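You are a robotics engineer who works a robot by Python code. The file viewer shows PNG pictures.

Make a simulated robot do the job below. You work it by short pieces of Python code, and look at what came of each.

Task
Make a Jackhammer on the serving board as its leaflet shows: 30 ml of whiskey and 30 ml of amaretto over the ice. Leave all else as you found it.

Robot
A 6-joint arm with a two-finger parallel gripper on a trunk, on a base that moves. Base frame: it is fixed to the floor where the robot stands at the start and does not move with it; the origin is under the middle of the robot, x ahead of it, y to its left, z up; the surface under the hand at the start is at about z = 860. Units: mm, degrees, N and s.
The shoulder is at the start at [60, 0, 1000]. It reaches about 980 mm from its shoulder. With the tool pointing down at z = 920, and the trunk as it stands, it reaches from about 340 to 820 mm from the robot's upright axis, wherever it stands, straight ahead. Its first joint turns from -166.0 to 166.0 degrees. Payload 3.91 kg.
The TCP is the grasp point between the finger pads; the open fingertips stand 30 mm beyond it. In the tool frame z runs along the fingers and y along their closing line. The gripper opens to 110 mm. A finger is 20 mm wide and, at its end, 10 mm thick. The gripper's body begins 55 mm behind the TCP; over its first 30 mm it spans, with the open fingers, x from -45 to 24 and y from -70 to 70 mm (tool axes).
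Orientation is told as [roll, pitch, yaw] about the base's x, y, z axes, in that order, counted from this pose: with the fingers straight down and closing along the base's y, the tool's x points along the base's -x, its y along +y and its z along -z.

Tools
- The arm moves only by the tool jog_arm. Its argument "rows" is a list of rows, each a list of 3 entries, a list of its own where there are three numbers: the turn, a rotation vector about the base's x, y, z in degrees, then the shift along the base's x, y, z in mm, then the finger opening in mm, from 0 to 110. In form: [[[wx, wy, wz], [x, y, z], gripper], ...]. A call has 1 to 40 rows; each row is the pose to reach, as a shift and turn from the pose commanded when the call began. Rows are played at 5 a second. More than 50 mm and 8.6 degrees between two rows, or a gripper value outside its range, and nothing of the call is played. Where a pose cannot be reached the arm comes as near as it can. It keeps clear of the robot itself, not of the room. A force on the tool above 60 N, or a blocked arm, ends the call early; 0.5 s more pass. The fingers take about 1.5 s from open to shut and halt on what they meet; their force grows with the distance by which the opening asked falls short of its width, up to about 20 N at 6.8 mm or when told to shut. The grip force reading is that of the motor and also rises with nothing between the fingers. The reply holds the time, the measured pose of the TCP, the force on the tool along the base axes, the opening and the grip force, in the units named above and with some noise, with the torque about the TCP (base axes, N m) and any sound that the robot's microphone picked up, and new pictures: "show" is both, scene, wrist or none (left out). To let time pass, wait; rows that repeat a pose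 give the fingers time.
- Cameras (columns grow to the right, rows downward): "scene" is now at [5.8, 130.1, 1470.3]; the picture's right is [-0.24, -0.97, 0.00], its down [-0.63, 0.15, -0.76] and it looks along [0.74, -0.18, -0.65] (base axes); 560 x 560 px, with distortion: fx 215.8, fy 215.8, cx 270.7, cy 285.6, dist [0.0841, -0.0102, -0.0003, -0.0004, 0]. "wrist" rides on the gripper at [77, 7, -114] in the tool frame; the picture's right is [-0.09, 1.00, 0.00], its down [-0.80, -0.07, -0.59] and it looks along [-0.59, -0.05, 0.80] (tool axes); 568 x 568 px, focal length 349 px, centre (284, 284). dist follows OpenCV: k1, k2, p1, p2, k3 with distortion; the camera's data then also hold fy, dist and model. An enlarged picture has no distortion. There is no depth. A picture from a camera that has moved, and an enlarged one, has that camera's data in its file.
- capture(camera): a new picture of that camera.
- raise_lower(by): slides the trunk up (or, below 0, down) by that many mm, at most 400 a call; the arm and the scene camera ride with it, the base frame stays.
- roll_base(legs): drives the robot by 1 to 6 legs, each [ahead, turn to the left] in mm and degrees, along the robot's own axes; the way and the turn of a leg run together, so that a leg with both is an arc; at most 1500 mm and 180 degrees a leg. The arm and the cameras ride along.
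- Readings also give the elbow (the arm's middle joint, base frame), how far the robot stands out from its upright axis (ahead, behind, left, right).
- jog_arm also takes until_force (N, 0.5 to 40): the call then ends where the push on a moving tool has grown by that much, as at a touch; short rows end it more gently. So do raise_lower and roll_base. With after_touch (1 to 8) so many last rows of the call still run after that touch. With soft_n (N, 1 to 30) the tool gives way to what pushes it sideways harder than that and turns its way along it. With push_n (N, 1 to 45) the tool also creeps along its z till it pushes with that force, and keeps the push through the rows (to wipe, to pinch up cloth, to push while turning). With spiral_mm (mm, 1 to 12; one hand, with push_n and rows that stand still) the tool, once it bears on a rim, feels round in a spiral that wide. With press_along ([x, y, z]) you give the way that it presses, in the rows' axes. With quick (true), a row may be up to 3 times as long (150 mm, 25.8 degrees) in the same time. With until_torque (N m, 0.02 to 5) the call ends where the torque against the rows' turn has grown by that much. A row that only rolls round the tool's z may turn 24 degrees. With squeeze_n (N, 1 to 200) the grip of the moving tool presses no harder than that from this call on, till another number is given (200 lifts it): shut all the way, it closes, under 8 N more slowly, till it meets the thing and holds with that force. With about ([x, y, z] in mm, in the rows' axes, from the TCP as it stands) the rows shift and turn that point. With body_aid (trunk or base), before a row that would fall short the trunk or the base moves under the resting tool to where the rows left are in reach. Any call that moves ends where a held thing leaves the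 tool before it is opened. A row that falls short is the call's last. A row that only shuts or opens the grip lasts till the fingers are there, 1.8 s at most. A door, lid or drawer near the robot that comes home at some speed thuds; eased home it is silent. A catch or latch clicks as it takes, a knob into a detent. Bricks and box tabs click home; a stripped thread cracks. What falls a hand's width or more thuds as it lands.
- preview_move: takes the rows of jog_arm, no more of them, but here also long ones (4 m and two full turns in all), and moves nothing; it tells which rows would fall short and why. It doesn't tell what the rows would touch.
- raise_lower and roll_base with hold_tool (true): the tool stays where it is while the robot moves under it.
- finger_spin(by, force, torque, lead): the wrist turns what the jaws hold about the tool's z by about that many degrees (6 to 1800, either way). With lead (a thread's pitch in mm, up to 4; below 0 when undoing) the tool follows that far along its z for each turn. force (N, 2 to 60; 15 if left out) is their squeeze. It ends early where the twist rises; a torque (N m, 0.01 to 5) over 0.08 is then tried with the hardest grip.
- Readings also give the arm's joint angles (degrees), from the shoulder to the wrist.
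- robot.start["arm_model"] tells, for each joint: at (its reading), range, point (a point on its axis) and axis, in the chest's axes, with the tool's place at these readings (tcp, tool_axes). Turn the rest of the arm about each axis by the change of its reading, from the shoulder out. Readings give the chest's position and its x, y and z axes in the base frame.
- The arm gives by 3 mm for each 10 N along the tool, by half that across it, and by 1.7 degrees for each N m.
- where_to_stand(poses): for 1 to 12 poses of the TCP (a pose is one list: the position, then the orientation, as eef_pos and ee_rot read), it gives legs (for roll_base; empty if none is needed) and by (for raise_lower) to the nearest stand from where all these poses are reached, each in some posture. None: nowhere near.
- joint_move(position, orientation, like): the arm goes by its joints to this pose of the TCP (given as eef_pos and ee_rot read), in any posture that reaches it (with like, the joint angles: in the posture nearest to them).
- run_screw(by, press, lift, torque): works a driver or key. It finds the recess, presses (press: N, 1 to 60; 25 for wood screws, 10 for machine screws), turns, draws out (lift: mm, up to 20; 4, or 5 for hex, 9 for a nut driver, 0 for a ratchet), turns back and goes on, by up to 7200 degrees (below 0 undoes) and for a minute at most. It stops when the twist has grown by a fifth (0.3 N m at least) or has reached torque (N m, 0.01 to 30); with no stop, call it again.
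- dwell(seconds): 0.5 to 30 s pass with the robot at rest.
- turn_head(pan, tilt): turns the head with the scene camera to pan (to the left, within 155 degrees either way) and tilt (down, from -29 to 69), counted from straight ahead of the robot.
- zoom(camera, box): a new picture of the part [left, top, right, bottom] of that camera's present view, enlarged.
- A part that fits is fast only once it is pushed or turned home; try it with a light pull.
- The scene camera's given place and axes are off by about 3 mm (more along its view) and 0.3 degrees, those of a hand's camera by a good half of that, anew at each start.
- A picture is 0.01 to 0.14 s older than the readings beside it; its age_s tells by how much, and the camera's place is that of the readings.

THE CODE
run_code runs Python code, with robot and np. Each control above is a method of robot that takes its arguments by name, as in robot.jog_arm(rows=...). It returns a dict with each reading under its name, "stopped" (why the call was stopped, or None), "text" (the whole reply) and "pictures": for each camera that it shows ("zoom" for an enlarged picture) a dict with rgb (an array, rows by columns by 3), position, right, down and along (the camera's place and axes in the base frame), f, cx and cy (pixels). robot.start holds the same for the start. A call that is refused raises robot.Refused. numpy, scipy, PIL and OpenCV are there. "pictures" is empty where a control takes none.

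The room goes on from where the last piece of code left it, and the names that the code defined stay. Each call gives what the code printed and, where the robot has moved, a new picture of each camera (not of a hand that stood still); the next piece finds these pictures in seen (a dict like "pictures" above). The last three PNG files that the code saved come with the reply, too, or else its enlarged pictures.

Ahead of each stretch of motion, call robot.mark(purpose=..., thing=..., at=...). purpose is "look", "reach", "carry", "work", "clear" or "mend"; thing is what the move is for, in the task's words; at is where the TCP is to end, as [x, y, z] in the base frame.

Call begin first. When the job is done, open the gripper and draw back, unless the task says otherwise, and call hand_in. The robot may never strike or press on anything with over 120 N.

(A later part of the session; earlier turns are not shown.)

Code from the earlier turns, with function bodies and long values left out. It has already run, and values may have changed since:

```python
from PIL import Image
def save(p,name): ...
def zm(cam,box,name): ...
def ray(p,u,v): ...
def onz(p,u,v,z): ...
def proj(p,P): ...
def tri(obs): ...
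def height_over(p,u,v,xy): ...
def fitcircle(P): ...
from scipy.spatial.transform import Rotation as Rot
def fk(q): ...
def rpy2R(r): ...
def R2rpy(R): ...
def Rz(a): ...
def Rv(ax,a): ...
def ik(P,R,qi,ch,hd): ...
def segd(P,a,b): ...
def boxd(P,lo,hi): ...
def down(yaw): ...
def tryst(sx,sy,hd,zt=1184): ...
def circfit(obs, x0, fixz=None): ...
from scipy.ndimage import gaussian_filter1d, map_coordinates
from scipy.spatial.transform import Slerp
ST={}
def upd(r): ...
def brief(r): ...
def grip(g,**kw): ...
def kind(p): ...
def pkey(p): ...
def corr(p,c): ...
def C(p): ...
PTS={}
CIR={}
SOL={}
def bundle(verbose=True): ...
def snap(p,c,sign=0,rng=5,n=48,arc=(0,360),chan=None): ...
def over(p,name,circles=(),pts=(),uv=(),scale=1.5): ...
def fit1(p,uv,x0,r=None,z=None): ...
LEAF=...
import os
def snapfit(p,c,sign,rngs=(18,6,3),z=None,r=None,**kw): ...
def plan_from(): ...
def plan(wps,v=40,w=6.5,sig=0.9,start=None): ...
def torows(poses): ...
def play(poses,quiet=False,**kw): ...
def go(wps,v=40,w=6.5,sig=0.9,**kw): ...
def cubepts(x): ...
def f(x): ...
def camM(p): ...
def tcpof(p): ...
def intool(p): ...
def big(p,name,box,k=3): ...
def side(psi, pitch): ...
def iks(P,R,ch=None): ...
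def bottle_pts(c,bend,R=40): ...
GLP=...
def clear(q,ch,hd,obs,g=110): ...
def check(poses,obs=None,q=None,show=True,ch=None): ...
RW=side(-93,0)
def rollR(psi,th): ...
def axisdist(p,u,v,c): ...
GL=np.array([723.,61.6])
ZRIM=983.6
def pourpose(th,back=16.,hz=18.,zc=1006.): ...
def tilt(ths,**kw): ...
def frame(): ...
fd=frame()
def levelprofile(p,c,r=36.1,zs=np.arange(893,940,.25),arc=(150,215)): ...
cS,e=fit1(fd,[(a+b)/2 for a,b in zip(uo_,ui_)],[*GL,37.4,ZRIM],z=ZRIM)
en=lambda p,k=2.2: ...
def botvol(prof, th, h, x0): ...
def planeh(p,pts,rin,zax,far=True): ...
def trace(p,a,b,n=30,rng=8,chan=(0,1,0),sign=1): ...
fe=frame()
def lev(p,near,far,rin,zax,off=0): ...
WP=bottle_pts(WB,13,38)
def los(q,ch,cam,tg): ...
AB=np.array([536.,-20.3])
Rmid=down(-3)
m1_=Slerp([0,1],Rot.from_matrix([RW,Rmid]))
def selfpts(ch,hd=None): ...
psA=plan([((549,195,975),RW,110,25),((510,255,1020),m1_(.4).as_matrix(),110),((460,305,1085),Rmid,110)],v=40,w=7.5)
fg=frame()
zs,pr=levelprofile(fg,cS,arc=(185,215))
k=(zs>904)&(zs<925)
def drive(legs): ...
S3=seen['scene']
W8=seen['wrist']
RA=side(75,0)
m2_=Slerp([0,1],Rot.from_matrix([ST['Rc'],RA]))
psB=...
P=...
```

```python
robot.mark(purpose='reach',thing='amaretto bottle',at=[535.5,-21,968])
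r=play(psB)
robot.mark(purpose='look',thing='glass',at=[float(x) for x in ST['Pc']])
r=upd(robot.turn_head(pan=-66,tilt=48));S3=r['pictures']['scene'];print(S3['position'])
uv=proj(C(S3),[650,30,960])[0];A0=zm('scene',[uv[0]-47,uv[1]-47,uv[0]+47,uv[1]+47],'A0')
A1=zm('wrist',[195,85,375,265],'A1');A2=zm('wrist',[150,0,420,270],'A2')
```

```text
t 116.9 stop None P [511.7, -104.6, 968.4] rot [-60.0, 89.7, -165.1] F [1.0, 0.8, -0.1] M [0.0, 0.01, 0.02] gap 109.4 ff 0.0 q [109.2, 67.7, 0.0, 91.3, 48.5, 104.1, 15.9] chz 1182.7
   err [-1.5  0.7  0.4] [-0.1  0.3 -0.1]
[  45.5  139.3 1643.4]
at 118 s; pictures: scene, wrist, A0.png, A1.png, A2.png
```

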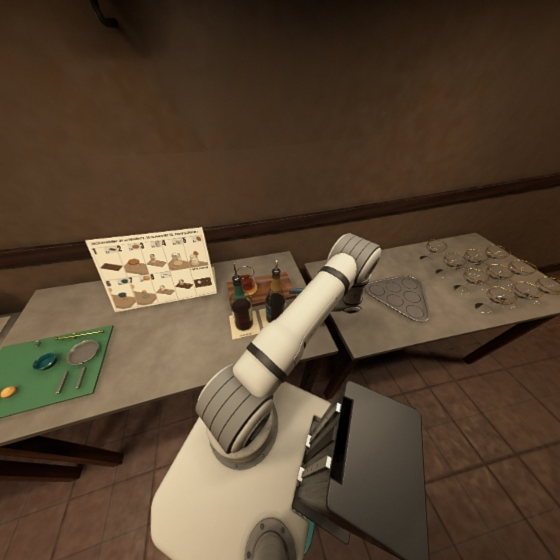

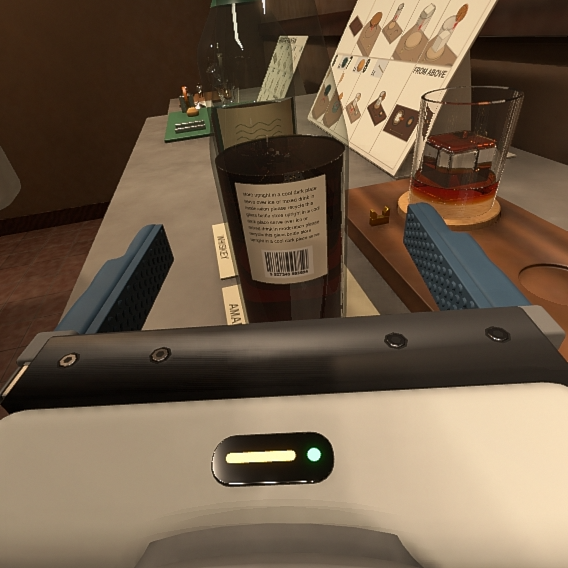

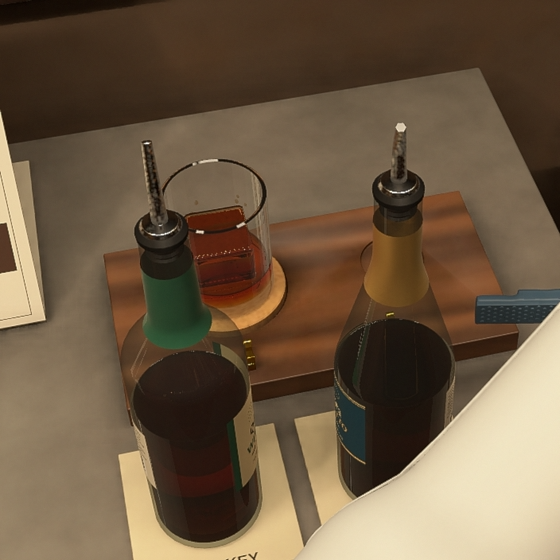

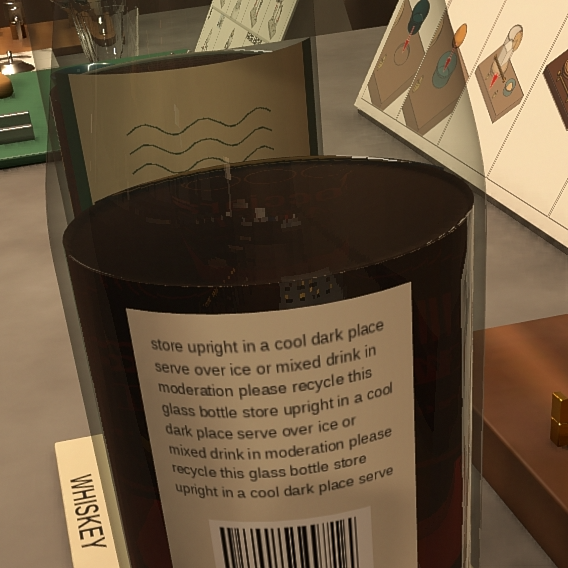

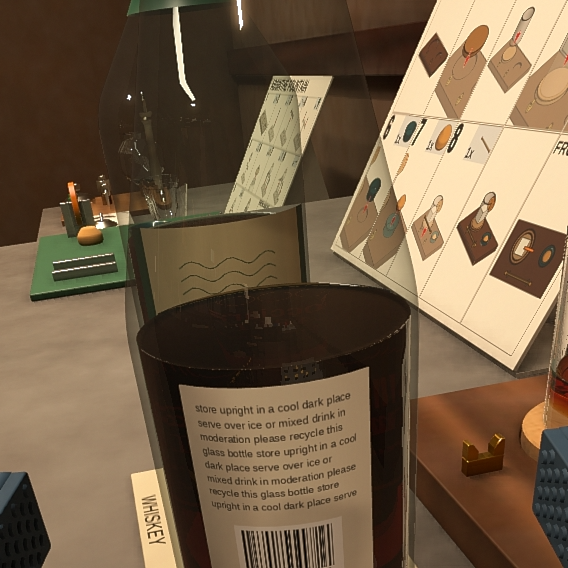

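```python
A3=zm('wrist',[390,75,540,225],'A3')
CIR['alev']=CIR['alev'][:4]+[(A1,[(64,242),(80,265),(130,281),(210,285),(300,276),(390,256),(450,229),(473,200),(450,172),(400,160),(330,156),(240,162),(160,180),(95,207)]),(A0,[(336,365),(355,330),(395,320),(435,330),(453,365),(432,400),(395,408),(355,396)])]
PTS['atip']+=[(A0,401,127)];PTS['acol']+=[(A0,399,183)]
bundle(False);print(SOL['alev'],SOL['atip'],SOL['acol'])
for u,v in [(126,330),(138,420),(418,300),(418,420),(412,240),(395,175),(372,95),(350,20),(128,250),(140,190),(160,110),(180,30)]: print((u,v),axisdist(A2,u,v,SOL['alev']))
uo_=snap(A3,[*GL,37.4,ZRIM],rng=7,n=40,sign=1);ui_=snap(A3,[*GL,37.4,ZRIM],rng=7,n=40,sign=-1)
over(A3,'o1',[[*GL,37.4,ZRIM],[*GL,36.1,899],[*GL,36.1,914]]);over(A1,'o2',[SOL['alev']])
```

```text
{'scene': [2.93, 0.26, -1.42, -0.03, 0.02, 0.25], 'wrist': [-0.73, -0.38, -3.49, -0.03, 0.02, 0.01]}
[534.6 -19.7  37.  988.4] [ 522.8  -16.5 1199.8] [ 533.2  -19.8 1149.5]
(126, 330) [ 39.  991.9]
(138, 420) [ 41.  967.5]
(418, 300) [-38.8 991.4]
(418, 420) [-39.4 958.4]
(412, 240) [ -37.1 1005.8]
(395, 175) [ -33.  1020.2]
(372, 95) [ -27.9 1036.4]
(350, 20) [ -23.4 1050.3]
(128, 250) [  34.3 1010.5]
(140, 190) [  28.7 1022.9]
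(160, 110) [  20.9 1038.2]
(180, 30) [  13.8 1052.1]
at 118 s; pictures: A3.png, o1.png, o2.png
```

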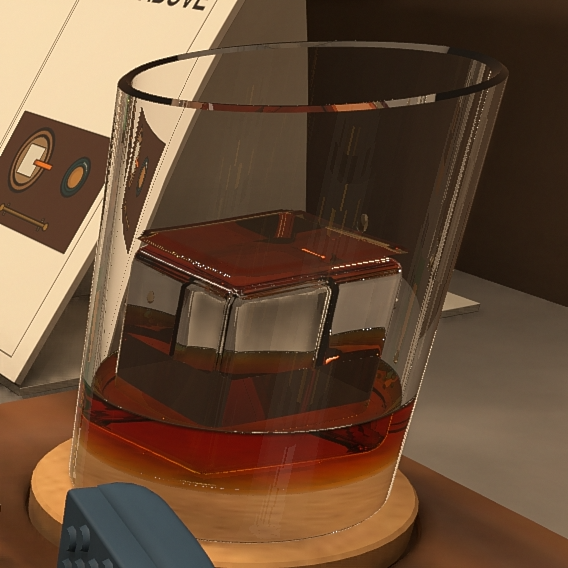

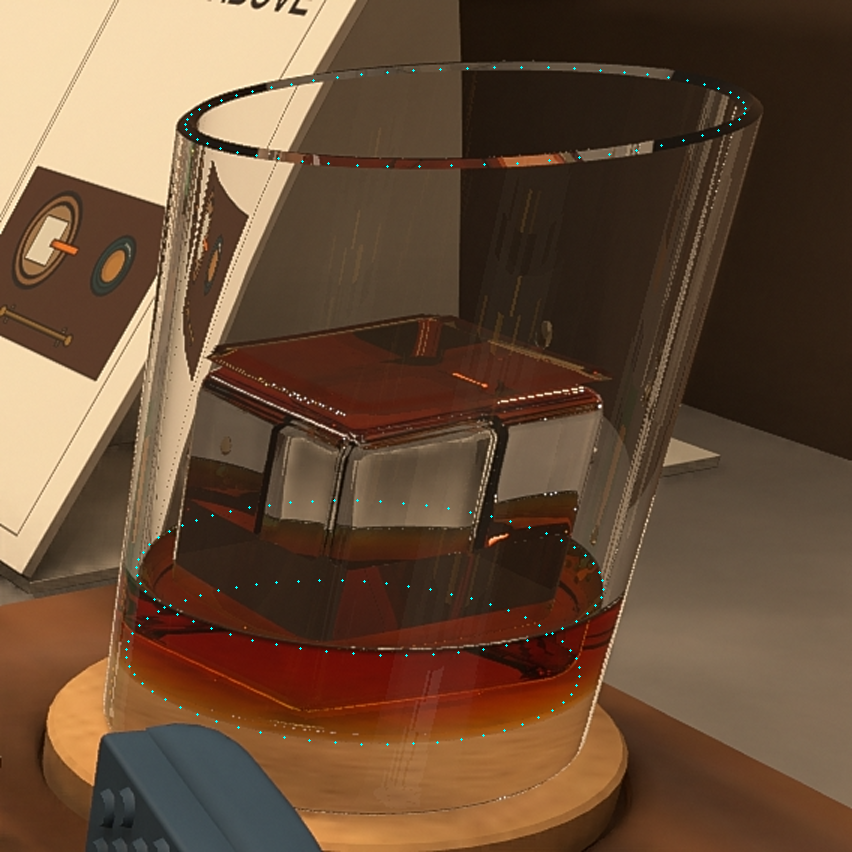

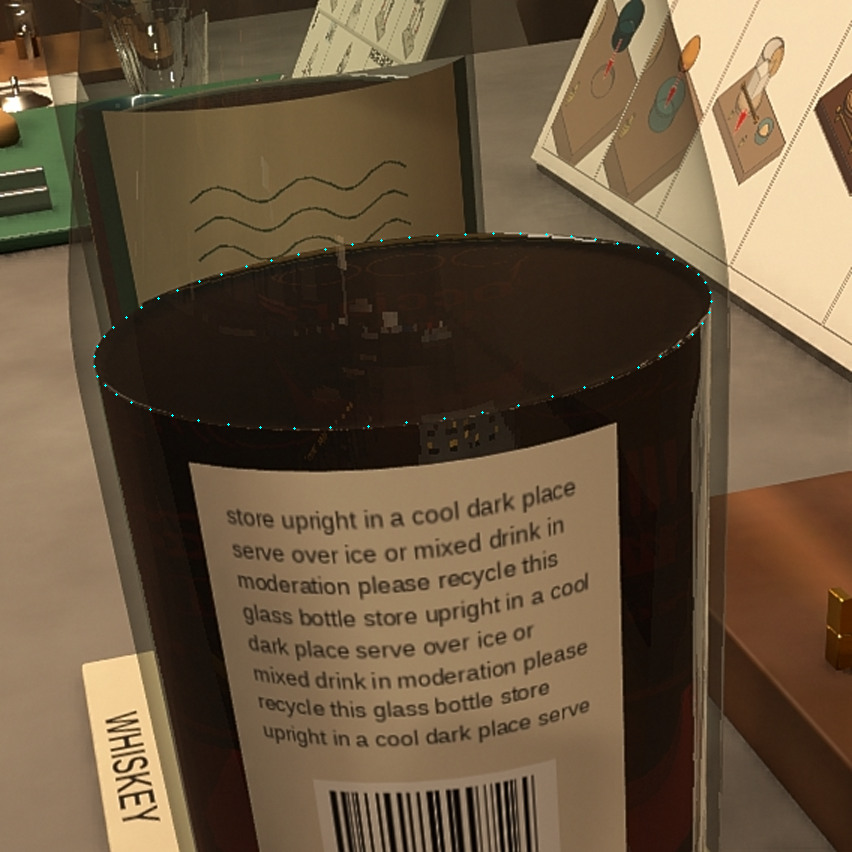

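```python
AB=np.array([534.6,-19.7]);PA=np.r_[AB,963.5]-1.5*RA[:,2]
robot.mark(purpose='reach',thing='amaretto bottle',at=[float(x) for x in PA])
r=go([(PA,RA,110,22)])
r=grip(0,squeeze_n=200)
```

```text
t 120.0 stop None P [533.2, -19.6, 963.5] rot [-50.7, 89.7, -156.0] F [0.0, -1.0, -1.4] M [-0.01, 0.03, 0.01] gap 109.4 ff 0.0 q [102.0, 65.0, 0.0, 102.6, 54.3, 97.1, 10.3] chz 1182.7
   err [-1.   1.5  0. ] [-0.1  0.3 -0.3]
t 121.4 stop None P [535.6, -19.4, 963.5] rot [-50.1, 89.6, -155.5] F [2.4, -0.5, 1.9] M [-0.01, -0.01, 0.0] gap 77.4 ff 20.0 q [101.9, 65.0, 0.0, 102.6, 54.4, 97.0, 10.4] chz 1182.7
    mean force: [1.48, -0.17, 0.43]
at 121 s; pictures: scene, wrist
```

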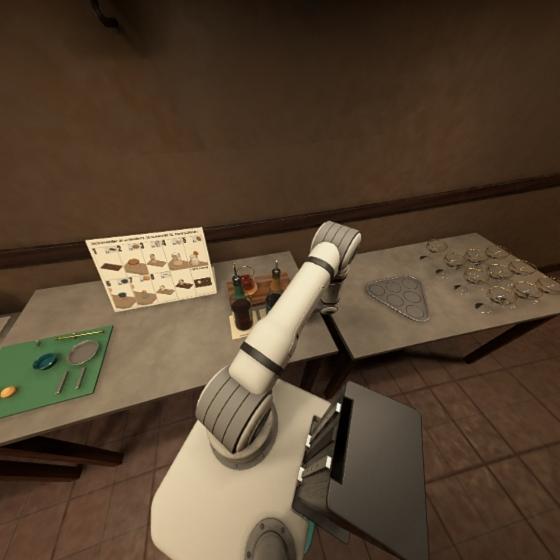

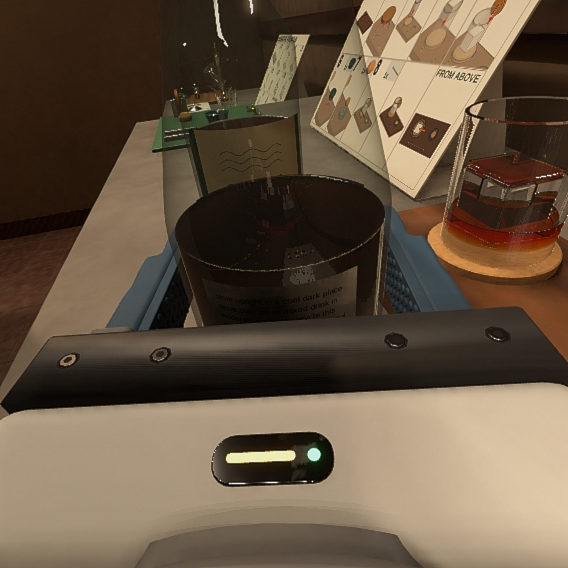

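```python
B1=zm('wrist',[150,90,420,360],'B1');Pa,Ra=tcpof(B1);print(Pa,ST['Pc'])
TIP=Ra.T@(SOL['atip']-Pa);TIP[1]=-12;print(TIP);TIP=np.array([236.,-12,1.5]);HD=100.
P72,R72=pourpose(72,zc=1008.);print(P72)
wpsA=[(PA+[0,-2,40],RA,0,14),((600,-110,1018),side(52,0)@Rv([0,0,1],-8),0,30),((720,-180,1015),side(20,0)@Rv([0,0,1],-40),0,30),(P72,R72,0,30)]
ps=plan(wpsA,w=5.5,sig=1.1);check(ps,obs=np.r_[WP,LEAF,GLP])
bp=np.array([[x,0,1.5,r_] for x,r_ in [(-70,42),(-30,40),(10,40),(50,35),(90,25),(130,17),(180,20),(210,8),(236,16)]])
for P,R,g in ps[::2]:
    X=P+bp[:,:3]@R.T;o=np.r_[WP,GLP]
    print(np.round(P+R@TIP),round((np.linalg.norm(X[:,None]-o[None,:,:3],axis=2)-bp[:,3:]-o[None,:,3]).min()),round((P+R@np.array([-103,-39,0]))[2]))
```

```text
[535.4 -18.7 963.2] [534.2 -21.1 963.5]
[236.5 -12.   -2.4]
[ 765.3 -187.1 1008. ]
26 rows; ik err 0.0 max dq 5.6 {'fore': (212, 25), 'wrist': (171, 1), 'body': (147, 1), 'cam': (146, 25), 'fing': (62, 0), 'table': (50, 0), 'self': (78, 10)} end q [ 95.5  62.8   0.   93.6 122.6  76.8 -52.3]
[ 523.  -17. 1201.] 50 862
[ 523.  -17. 1213.] 51 874
[ 526.  -24. 1234.] 60 895
[ 541.  -47. 1244.] 93 904
[ 559.  -70. 1248.] 123 908
[ 578.  -70. 1243.] 132 908
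[ 598.  -57. 1232.] 137 907
[ 623.  -43. 1215.] 144 907
[ 653.  -30. 1195.] 148 910
[ 676.   -8. 1166.] 144 915
[ 696.   15. 1128.] 119 923
[ 716.   32. 1090.] 87 933
[ 726.   37. 1071.] 73 939
at 121 s; pictures: B1.png
```

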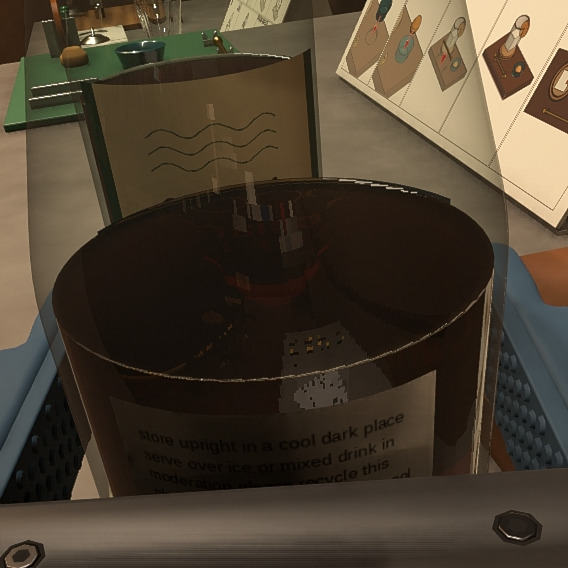

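```python
B2=zm('wrist',[420,80,568,290],'B2');os.remove('B2.png')
TIP=np.array([236.,-12,-1.5]);P72,R72=pourpose(72,zc=1008.)
wpsA[-1]=(P72,R72,0,30)
robot.mark(purpose='carry',thing='amaretto bottle',at=[float(x) for x in P72])
r=go(wpsA,w=5.5,sig=1.1)
```

```text
t 127.6 stop None P [767.6, -185.7, 1007.6] rot [90.2, 18.7, -80.1] F [-0.8, 0.5, -10.0] M [0.15, 0.01, -0.03] gap 77.7 ff 19.3 q [95.3, 62.8, 0.0, 93.9, 123.1, 77.1, -52.1] chz 1183.1
   err [-0.7  0.9 -0.4] [ 0.7 -0.1 -0.2]
at 128 s; pictures: scene, wrist, 178_zoom.png
```

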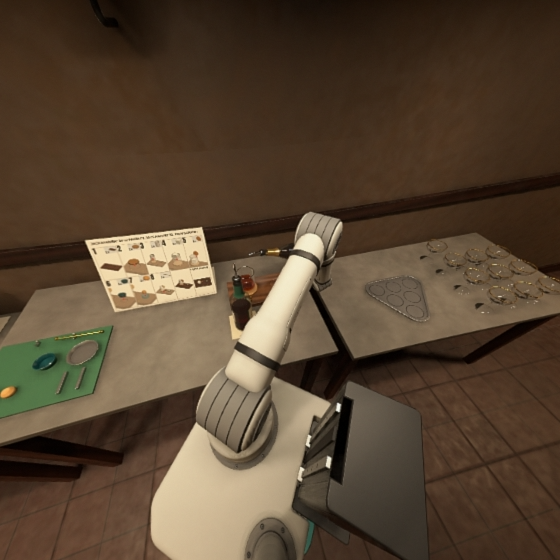

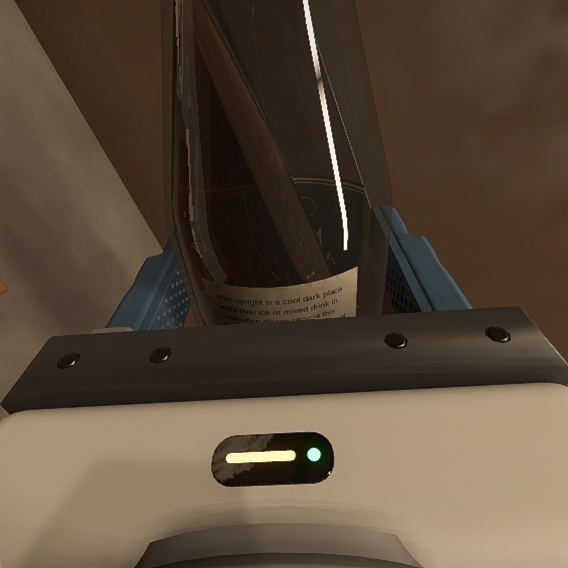

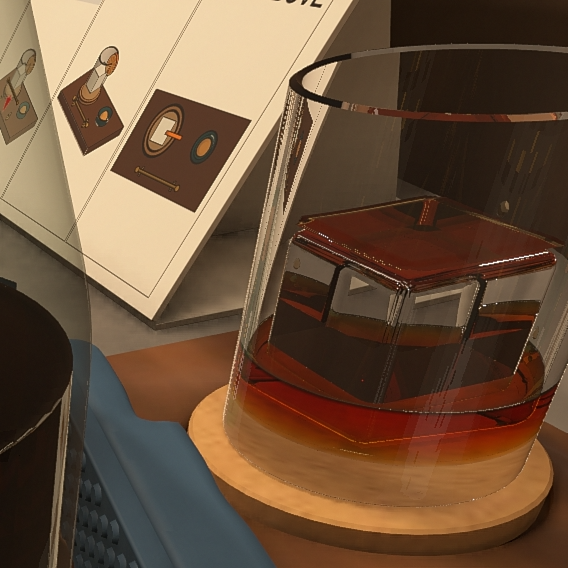

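```python
uv=proj(C(S3),[723,55,960])[0];BOX=[round(uv[0])-25,round(uv[1])-25,round(uv[0])+25,round(uv[1])+25]
ga=frame();C1=zm('wrist',[130,0,440,310],'C1');Pt,Rt=tcpof(C1);print(Pt,Pt+Rt@TIP)
uo_=snap(ga,[*GL,37.4,ZRIM],rng=9,n=40,sign=1);ui_=snap(ga,[*GL,37.4,ZRIM],rng=9,n=40,sign=-1)
cT,e=fit1(ga,[(a+b)/2 for a,b in zip(uo_,ui_)],[*GL,37.4,ZRIM],z=ZRIM,r=37.5);print(cT,e)
def glasslevel(f_,c,arc=(175,215),lo=904,hi=945):
    zs,pr=levelprofile(f_,c,zs=np.arange(893,950,.25),arc=arc);d=pr[:,0]-gaussian_filter1d(pr[:,0],10);k=(zs>lo)&(zs<hi);i=np.argmin(np.where(k,d,1e9))
    fl=zs[np.argmin(np.where(zs<904,np.gradient(pr[:,2]),1e9))];return zs[i],round(d[i],1),fl
print(glasslevel(ga,cT),glasslevel(fg,cS,(185,215)),glasslevel(fe,cS,(185,215)),glasslevel(fd,cS,(185,215)))
over(ga,'o1',[cT,[*cT[:2],36.1,914]],pts=[Pt+Rt@TIP,Pt+Rt@[186,0,-1.5]]+[pourpose(t,zc=1008.)[0]+pourpose(t)[1]@TIP for t in (80,88)])
Image.fromarray(en(C1,2.6)).resize((852,852),Image.BICUBIC).save('C1.png')
```

```text
[ 767.7 -185.2 1007. ] [ 727.1   38.7 1071.1]
[722.8  62.3  37.5 983.6] 0.17
(np.float64(914.0), np.float64(-19.1), np.float64(899.25)) (np.float64(914.0), np.float64(-19.3), np.float64(899.25)) (np.float64(913.25), np.float64(-16.5), np.float64(899.25)) (np.float64(909.0), np.float64(-17.6), np.float64(899.25))
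at 128 s; pictures: o1.png, C1.png
```

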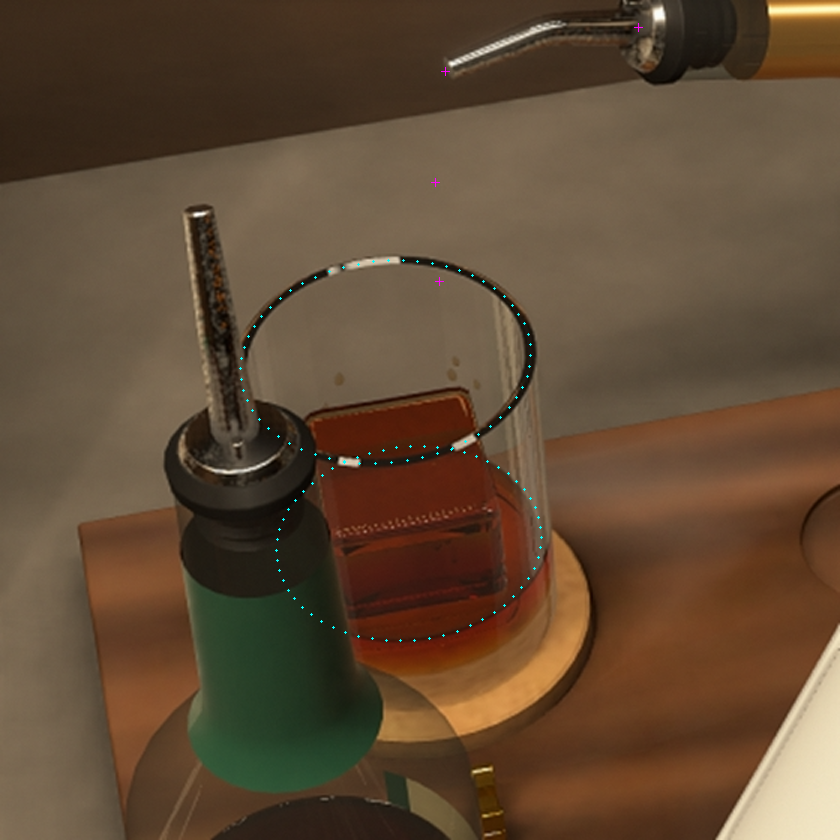

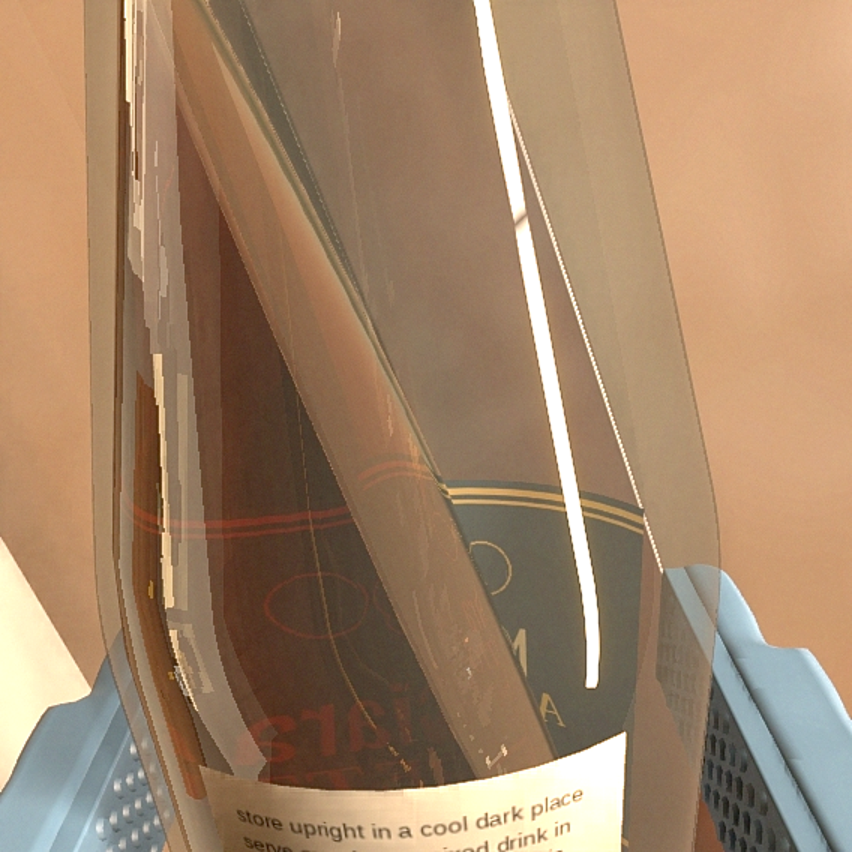

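```python
_zs=np.arange(905,945,.25);_a=np.radians(np.linspace(175,215,30));_q=C(ga)
_U=np.array([proj(_q,np.c_[cT[0]+36.1*np.cos(_a),cT[1]+36.1*np.sin(_a),np.full(30,z)]) for z in _zs])
def fastlevel(f_,lo,hi):
    pr=map_coordinates(f_['rgb'][...,0].astype(float),[_U[...,1],_U[...,0]],order=1).mean(1);d=pr/gaussian_filter1d(pr,10)-1
    i=np.argmin(np.where((_zs>=lo)&(_zs<=hi),d,9));return float(_zs[i]),round(float(d[i]),2)
print(fastlevel(ga,905,940))
def tilt(ths,**kw): return play([(*pourpose(t,zc=1008.),0) for t in ths],quiet=True,**kw)
robot.mark(purpose='work',thing='amaretto',at=[float(x) for x in pourpose(98.5,zc=1008.)[0]])
log=[];frs=[]
ra=tilt([77,83,89,94.5,97.5,98.5]+[98.5]*5);ts=ra['t']-1.4;t=ra['t']
for it in range(5):
    f_=frame();frs.append(f_);te=t+0.3-ts;L,cn=fastlevel(f_,914.5,min(914+te*4.2,932));rate=(L-914)/(te-0.15);log.append((round(te,2),L,cn,round(rate,2)))
    if it>0:
        loc=(L-log[-2][1])/(te-log[-2][0]);ok=(1.2<rate<3.9) and abs(loc/rate-1)<0.35 and cn<-0.04
        total=14.1/rate if ok else 4.3
        left=total-(te+1.0)
        if left<1.7 or not ok: break
    t=robot.dwell(seconds=0.5)['t']
k=int(np.clip(round(left/0.2),0,12))
rb=tilt([98.5]*k+[92,85,79,74,72])
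print(log,ok,total,k,ra['t'],t,rb['t'],ra['ee_rot'])
save(frs[0],'fa.png');save(frs[-1],'fb.png')
```

```text
(914.0, -0.24)
[(1.7, 917.75, -0.23, 2.42), (3.1, 921.5, -0.23, 2.54)] True 5.54599999999999 7 129.8 131.2 134.8 [90.1, -8.2, -80.2]
at 135 s; pictures: scene, wrist, fa.png, fb.png
```

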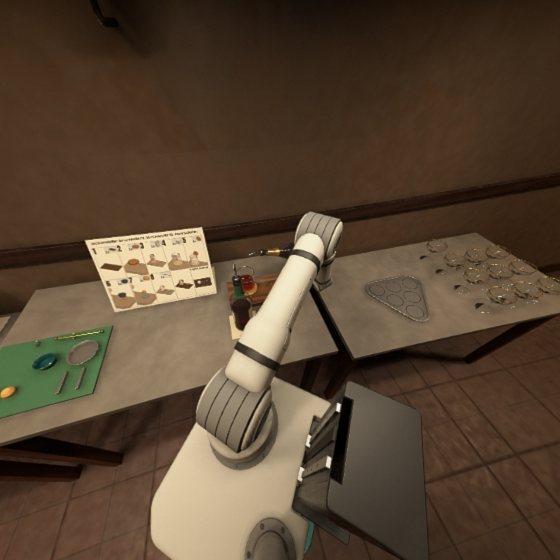

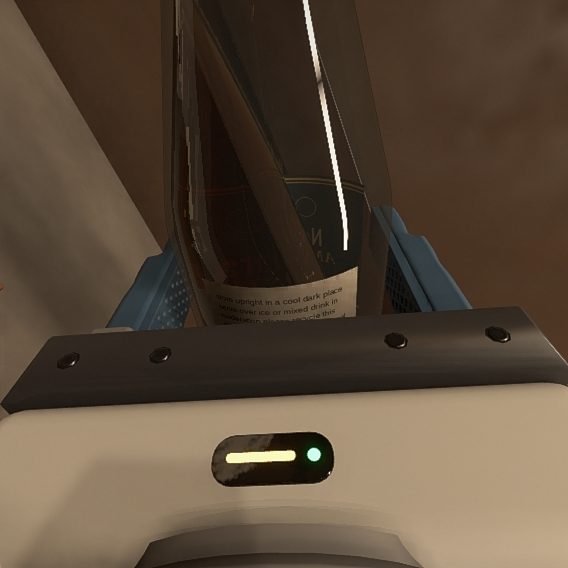

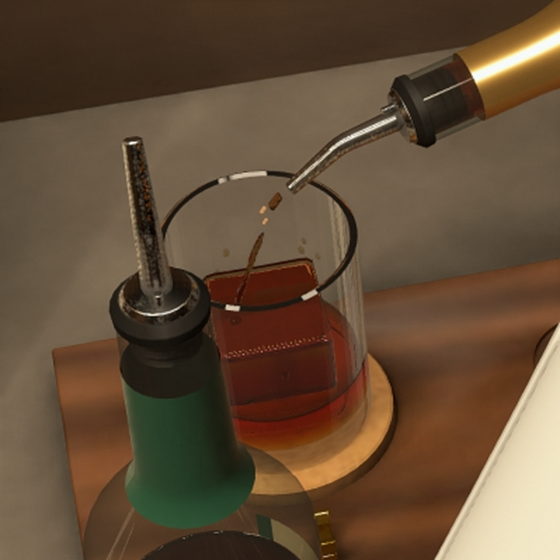

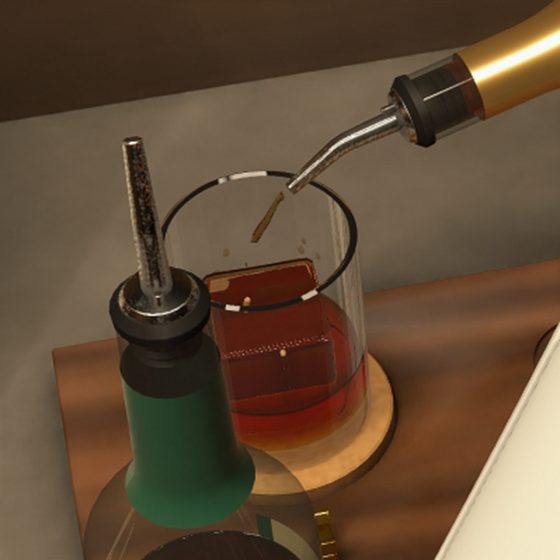

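```python
gb=frame();save(gb,'gb.png');print(fastlevel(gb,915,940),glasslevel(gb,cT,lo=916));C2=zm('wrist',[130,0,440,310],'C2')
Image.fromarray(np.hstack([en(C1,2.6),en(C2,2.6)])).resize((1704,852),Image.BICUBIC).save('C2.png')
```

```text
(928.25, -0.27) (np.float64(928.25), np.float64(-21.0), np.float64(899.25))
at 135 s; pictures: gb.png, C2.png
```

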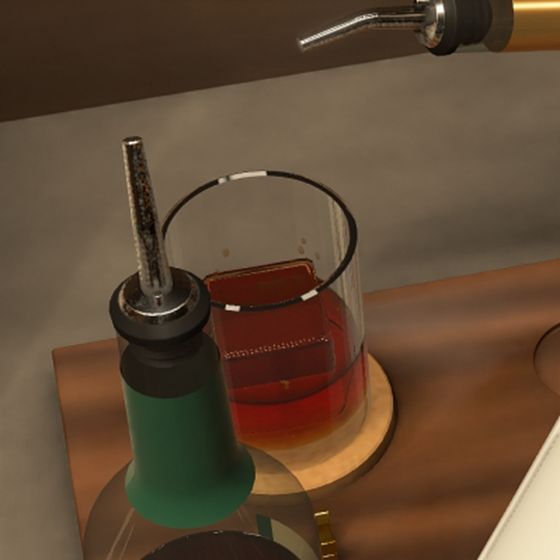

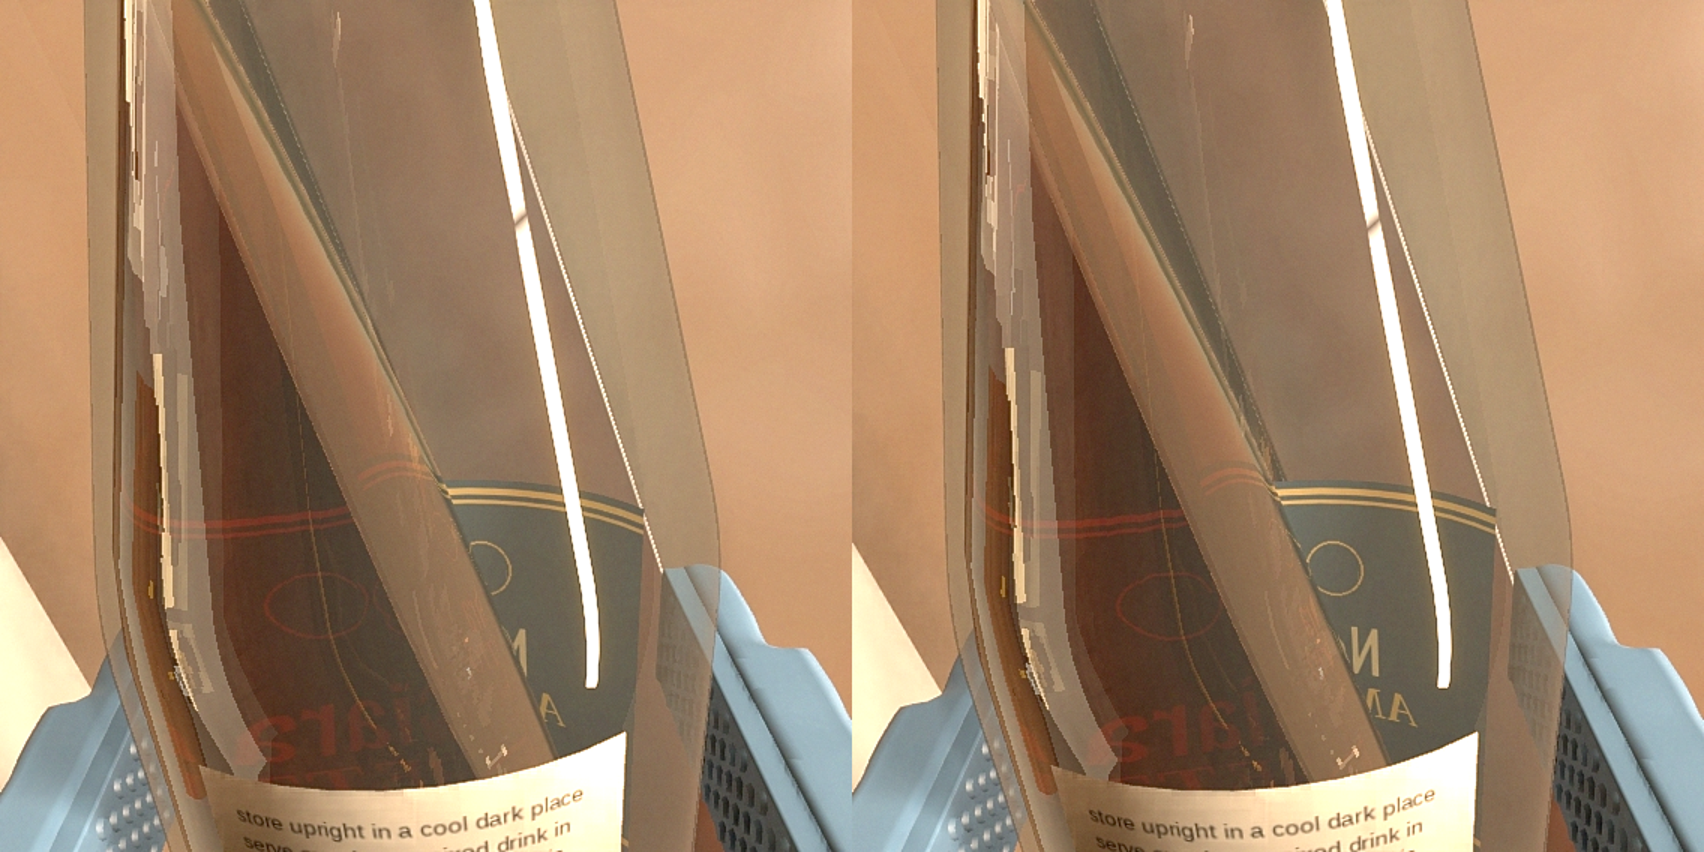

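```python
PA2=PA+[-4,0,0]
robot.mark(purpose='carry',thing='amaretto bottle',at=[float(x) for x in PA2])
wps=[wpsA[2],wpsA[1],(PA2+[2,-4,40],RA,0,30),(PA2+[0,0,7],RA,0,14)]
ps=plan(wps,w=6,sig=1.0);check(ps,obs=np.r_[WP,LEAF,GLP])
r=play(ps)
r=go([(PA2+[0,0,-5],RA,0,3)],sig=.3,until_force=9)
```

```text
24 rows; ik err 0.0 max dq 6.0 {'fore': (213, 0), 'wrist': (171, 23), 'body': (148, 23), 'cam': (145, 0), 'fing': (63, 23), 'table': (55, 23), 'self': (78, 15)} end q [102.2  64.2   0.  103.4  53.9  97.4  10. ]
t 140.4 stop None P [529.1, -21.5, 971.3] rot [-37.9, 89.4, -143.2] F [1.2, 0.2, -11.1] M [0.02, 0.02, 0.02] gap 77.7 ff 20.2 q [102.4, 63.9, 0.0, 103.5, 53.8, 97.1, 10.5] chz 1183.1
   err [-1.1 -0.4  0.8] [-0.4  0.5 -0.3]
t 142.0 stop stopped in row 5: the force on the tool changed by as much as was asked; the commanded pose now lies on the row's line, as far along as the tool got P [530.1, -21.1, 964.4] rot [-37.1, 89.6, -142.2] F [-0.2, 0.3, -8.5] M [-0.04, -0.05, -0.01] gap 77.7 ff 19.7 q [102.5, 64.9, 0.0, 102.9, 53.7, 97.0, 10.0] chz 1183.0
    stopped in row 5: the force on the tool changed by as much as was asked; the commanded pose now lies on the row's line, as far along as the tool got
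   err [-0.1  0.   0. ] [-0.2  0.3 -0.1]
at 142 s; pictures: scene, wrist
```

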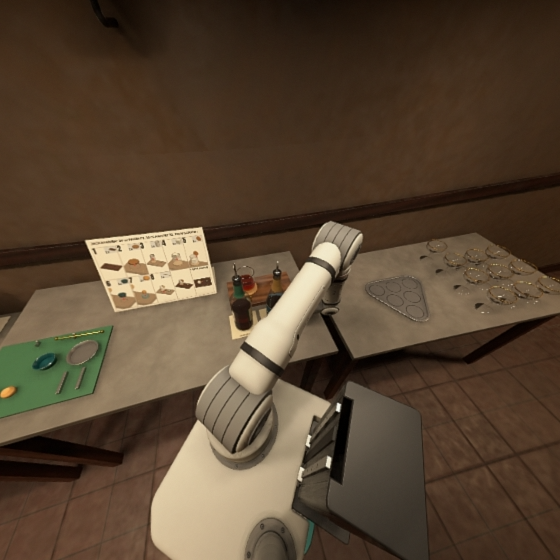

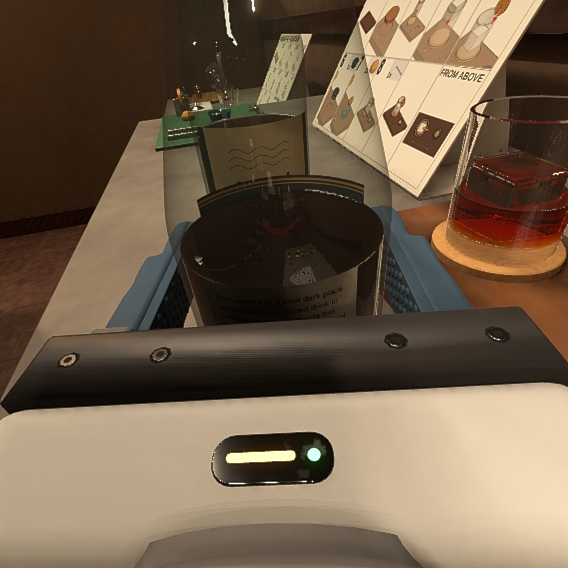

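```python
B3=zm('wrist',[150,90,420,360],'B3');print(tcpof(B3)[0])
Image.fromarray(np.hstack([en(B1,3),en(B3,3)])).resize((1704,852),Image.BICUBIC).save('B3.png')
B4=zm('wrist',[420,80,568,290],'B4')
```

```text
[530.6 -21.1 963.9]
at 142 s; pictures: B3.png, B4.png
```

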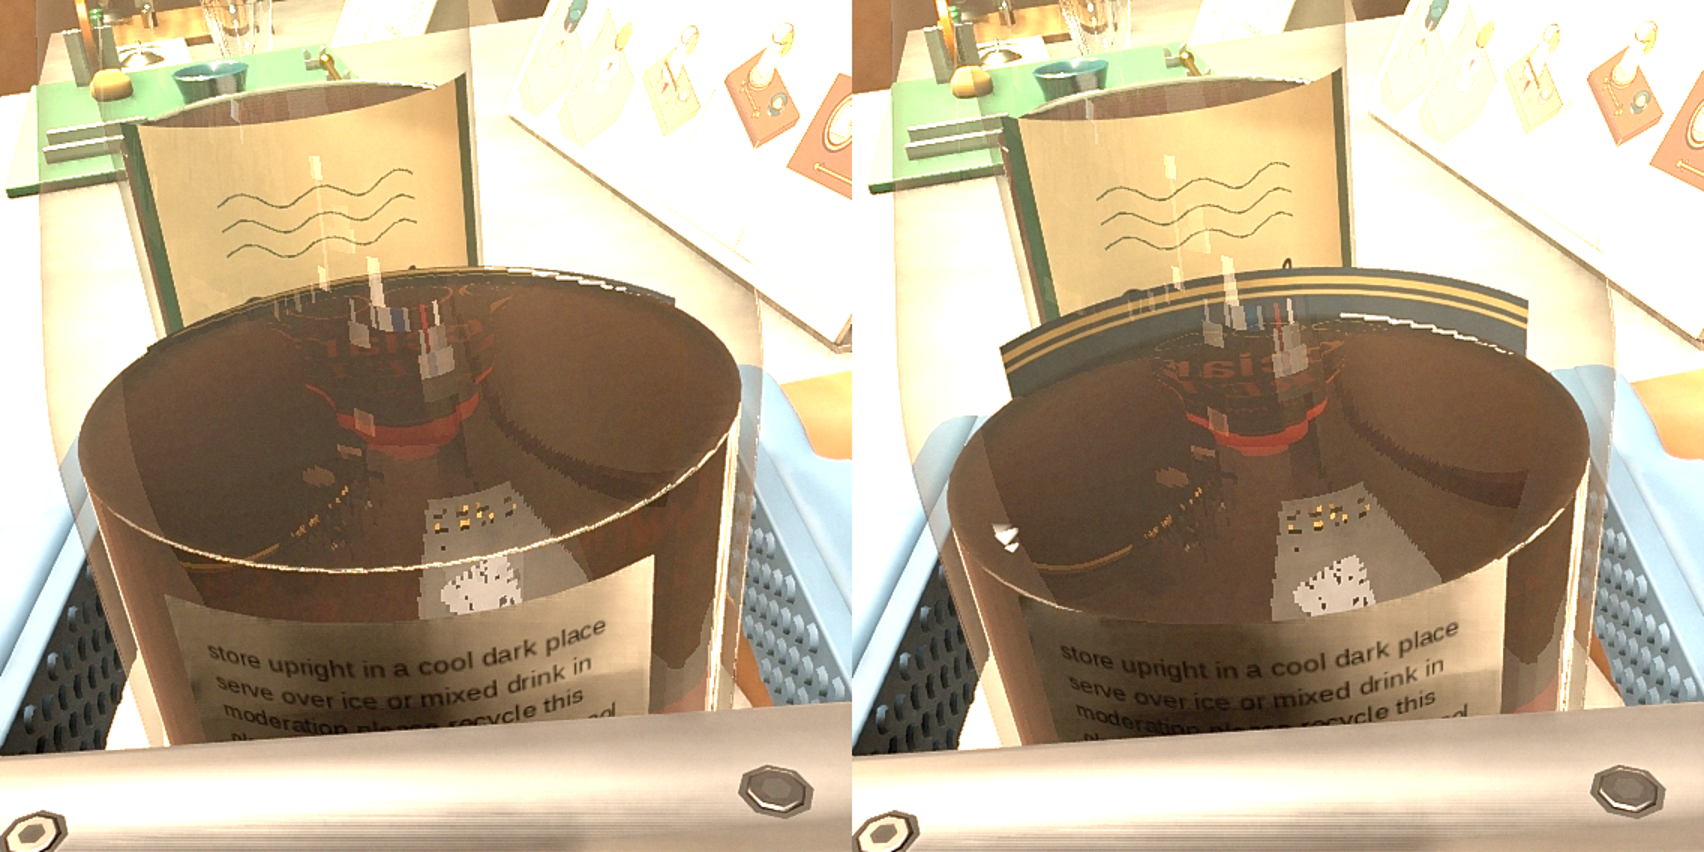

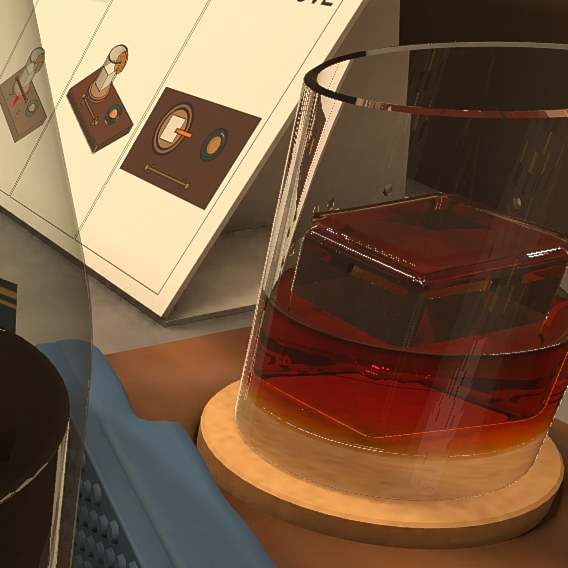

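```python
h1_=lev(B1,[(150,537),(250,566),(350,571),(560,541),(655,500)],[(530,271),(600,284)],37,-1.2)
h2_=lev(B3,[(1015,592),(1070,612),(1510,556),(1545,529)],[(1360,317),(1440,329)],37,-1.2,852)
print(h1_-h2_,(h1_-h2_)*np.pi*37**2/1000)
# base outline and table leg
W8c=C(W8)
for z in (150,250,300): print(z,[np.round((Rz(-ST['hd'])@(onz(W8c,u,v,z)-ST['ch']))[:2]) for u,v in [(138,0),(150,25),(165,41),(190,46),(240,37),(283,29)]])
print([onz(C(S3),u,v,0)[:2] for u,v in [(122,461),(306,397),(330,397)]])
zm('scene',[270,330,370,430],'lg');
```

```text
[25.8 25.8 26.  25.7 25.8] [25.5 25.1]
[19.3 19.5 19.3 19.4] [18.7 18.5]
6.569952312975552 28.25631595768371
150 [array([-268., -122.]), array([-258., -171.]), array([-233., -207.]), array([-176., -226.]), array([ -49., -227.]), array([  58., -228.])]
250 [array([-237., -131.]), array([-228., -176.]), array([-206., -208.]), array([-153., -225.]), array([ -39., -226.]), array([  58., -226.])]
300 [array([-221., -136.]), array([-213., -178.]), array([-192., -208.]), array([-142., -225.]), array([ -34., -226.]), array([  58., -226.])]
[array([411.6, 916.4]), array([ 409.2, -214.9]), array([ 366.4, -373.6])]
at 142 s; pictures: lg.png
```

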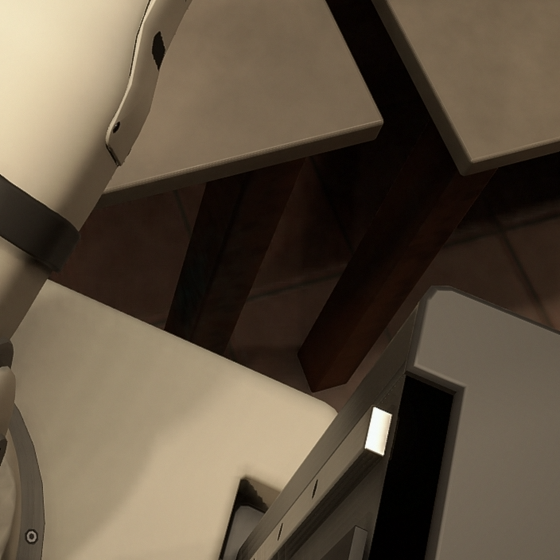

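```python
AB=np.array([529.8,-22.3]);AP=bottle_pts(AB,-14,40);OBS=np.r_[WP,AP,LEAF,GLP]
robot.mark(purpose='clear',thing='amaretto bottle',at=[380,-35,1105])
P=ST['Pc']+[0,0,-1.5];Rm=down(-40);m3_=Slerp([0,1],Rot.from_matrix([RA,Rm]))
psC=plan([(P-85*RA[:,2]+[0,0,8],RA,110,25),((430,-155,1040),m3_(.5).as_matrix(),110),((378,-40,1110),Rm,70)],v=40,w=7.5,start=(P,RA,110))
qs=check(psC);qC=qs[-1]
ch=ST['ch'].copy();hd=ST['hd'];h0=hd;out=[]
for i in range(10):
    if i<5: hd+=4
    else: ch=ch+20*np.array([np.cos(np.radians(hd-2)),np.sin(np.radians(hd-2)),0]);hd+=3
    c=clear(qC,ch,hd,OBS,70);c.pop('self');out.append(round(min(c.values())))
print(out,ch,hd)
r=play([(P,RA,0)],quiet=True);r=grip(110)
r=play(psC)
```

```text
21 rows; ik err 0.0 max dq 6.4 {'fore': (106, 0), 'wrist': (39, 0), 'body': (16, 0), 'cam': (56, 0), 'fing': (15, 2), 'table': (48, 0), 'self': (69, 11)} end q [ 95.7  -0.3   0.  142.3   0.   38.   -5.3]
[52, 58, 63, 53, 45, 44, 46, 46, 45, 51] [ 160.5  218.2 1183. ] 85.36754735827682
t 143.5 stop None P [530.2, -21.3, 964.3] rot [-41.6, 89.6, -147.1] F [0.5, 0.1, -0.1] M [0.0, 0.01, -0.02] gap 110.0 ff 0.0 q [102.4, 65.0, 0.0, 102.8, 53.8, 97.0, 10.1] chz 1183.6
    mean force: [0.05, 0.17, -2.28]
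t 148.3 stop None P [375.9, -39.8, 1110.8] rot [0.4, -0.1, -40.4] F [0.7, -0.7, -0.1] M [0.03, 0.01, 0.04] gap 70.2 ff 0.1 q [96.5, -0.4, 0.0, 142.6, 0.6, 37.7, -6.1] chz 1183.6
   err [-2.1  0.2  0.8] [ 0.2 -0.3 -0.4]
at 148 s; pictures: scene, wrist
```

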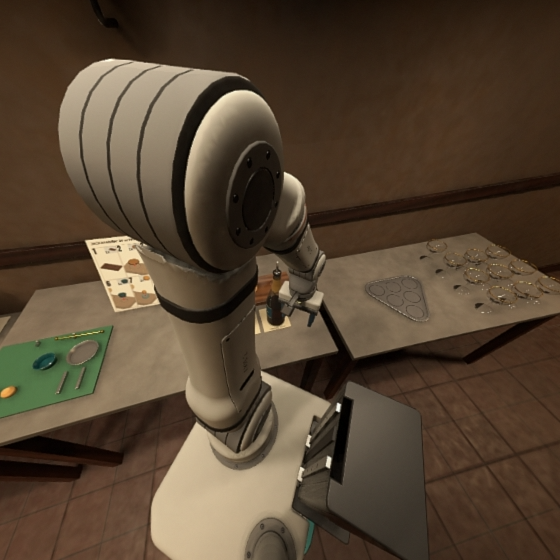

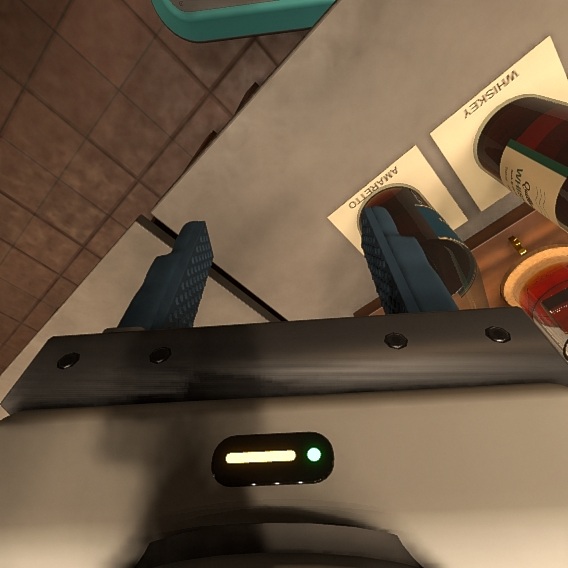

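```python
robot.mark(purpose='reach',thing='orange wheel',at=[500.4,924.5,943])
r=drive([[0,20],[105,15]])
ps=plan([((480,600,1075),down(45),55),((500,915,1010),down(88.5),44,35)],v=45,w=7);qs=check(ps)
```

```text
t 151.3 stop None P [448.2, 232.6, 1109.8] rot [0.2, -0.2, -5.0] F [-0.9, -0.4, 0.3] M [0.05, 0.02, 0.03] gap 70.2 ff 0.1 q [96.4, -0.4, 0.0, 142.6, 0.4, 37.7, -5.9] chz 1183.3
[155.4, 226.6, 1183.3] 85.75069659977639
cmd [ 449.   235.  1109.7] cam [ 447.1  233.8 1109.8] read [ 448.2  232.6 1109.8]
21 rows; ik err 0.0 max dq 8.3 {'fore': (151, 0), 'wrist': (121, 0), 'body': (63, 0), 'cam': (153, 0), 'fing': (91, 0), 'table': (120, 20), 'self': (98, 0)} end q [ 24.2  60.6   0.   56.    0.   63.4 -26.9]
at 151 s; pictures: scene, wrist
```

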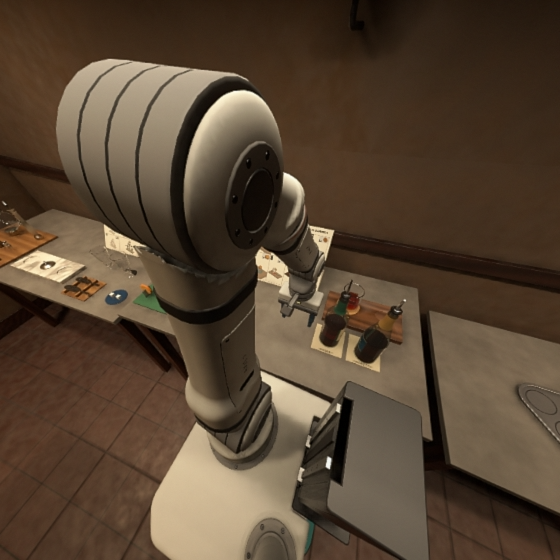

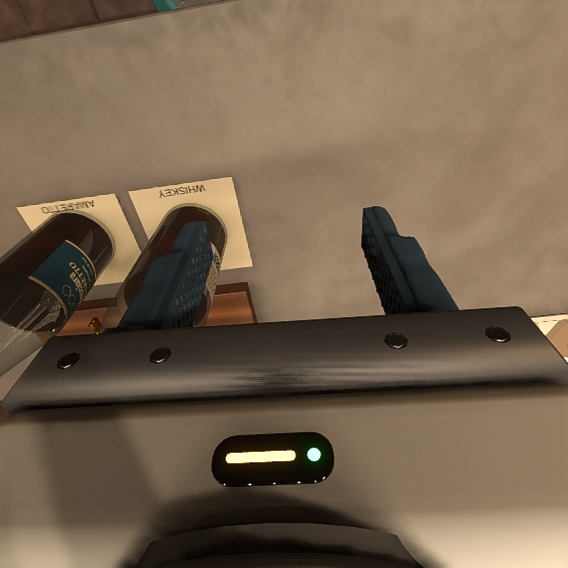

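```python
r=play(ps)
```

```text
t 156.1 stop None P [499.4, 914.0, 1010.3] rot [0.1, -0.3, 88.1] F [0.3, -0.4, 0.4] M [0.04, -0.01, 0.0] gap 44.3 ff 0.1 q [24.2, 60.2, 0.0, 56.9, 0.3, 62.7, -26.7] chz 1183.3
   err [-0.6 -1.   0.3] [ 0.3  0.1 -0.4]
at 156 s; pictures: scene, wrist
```

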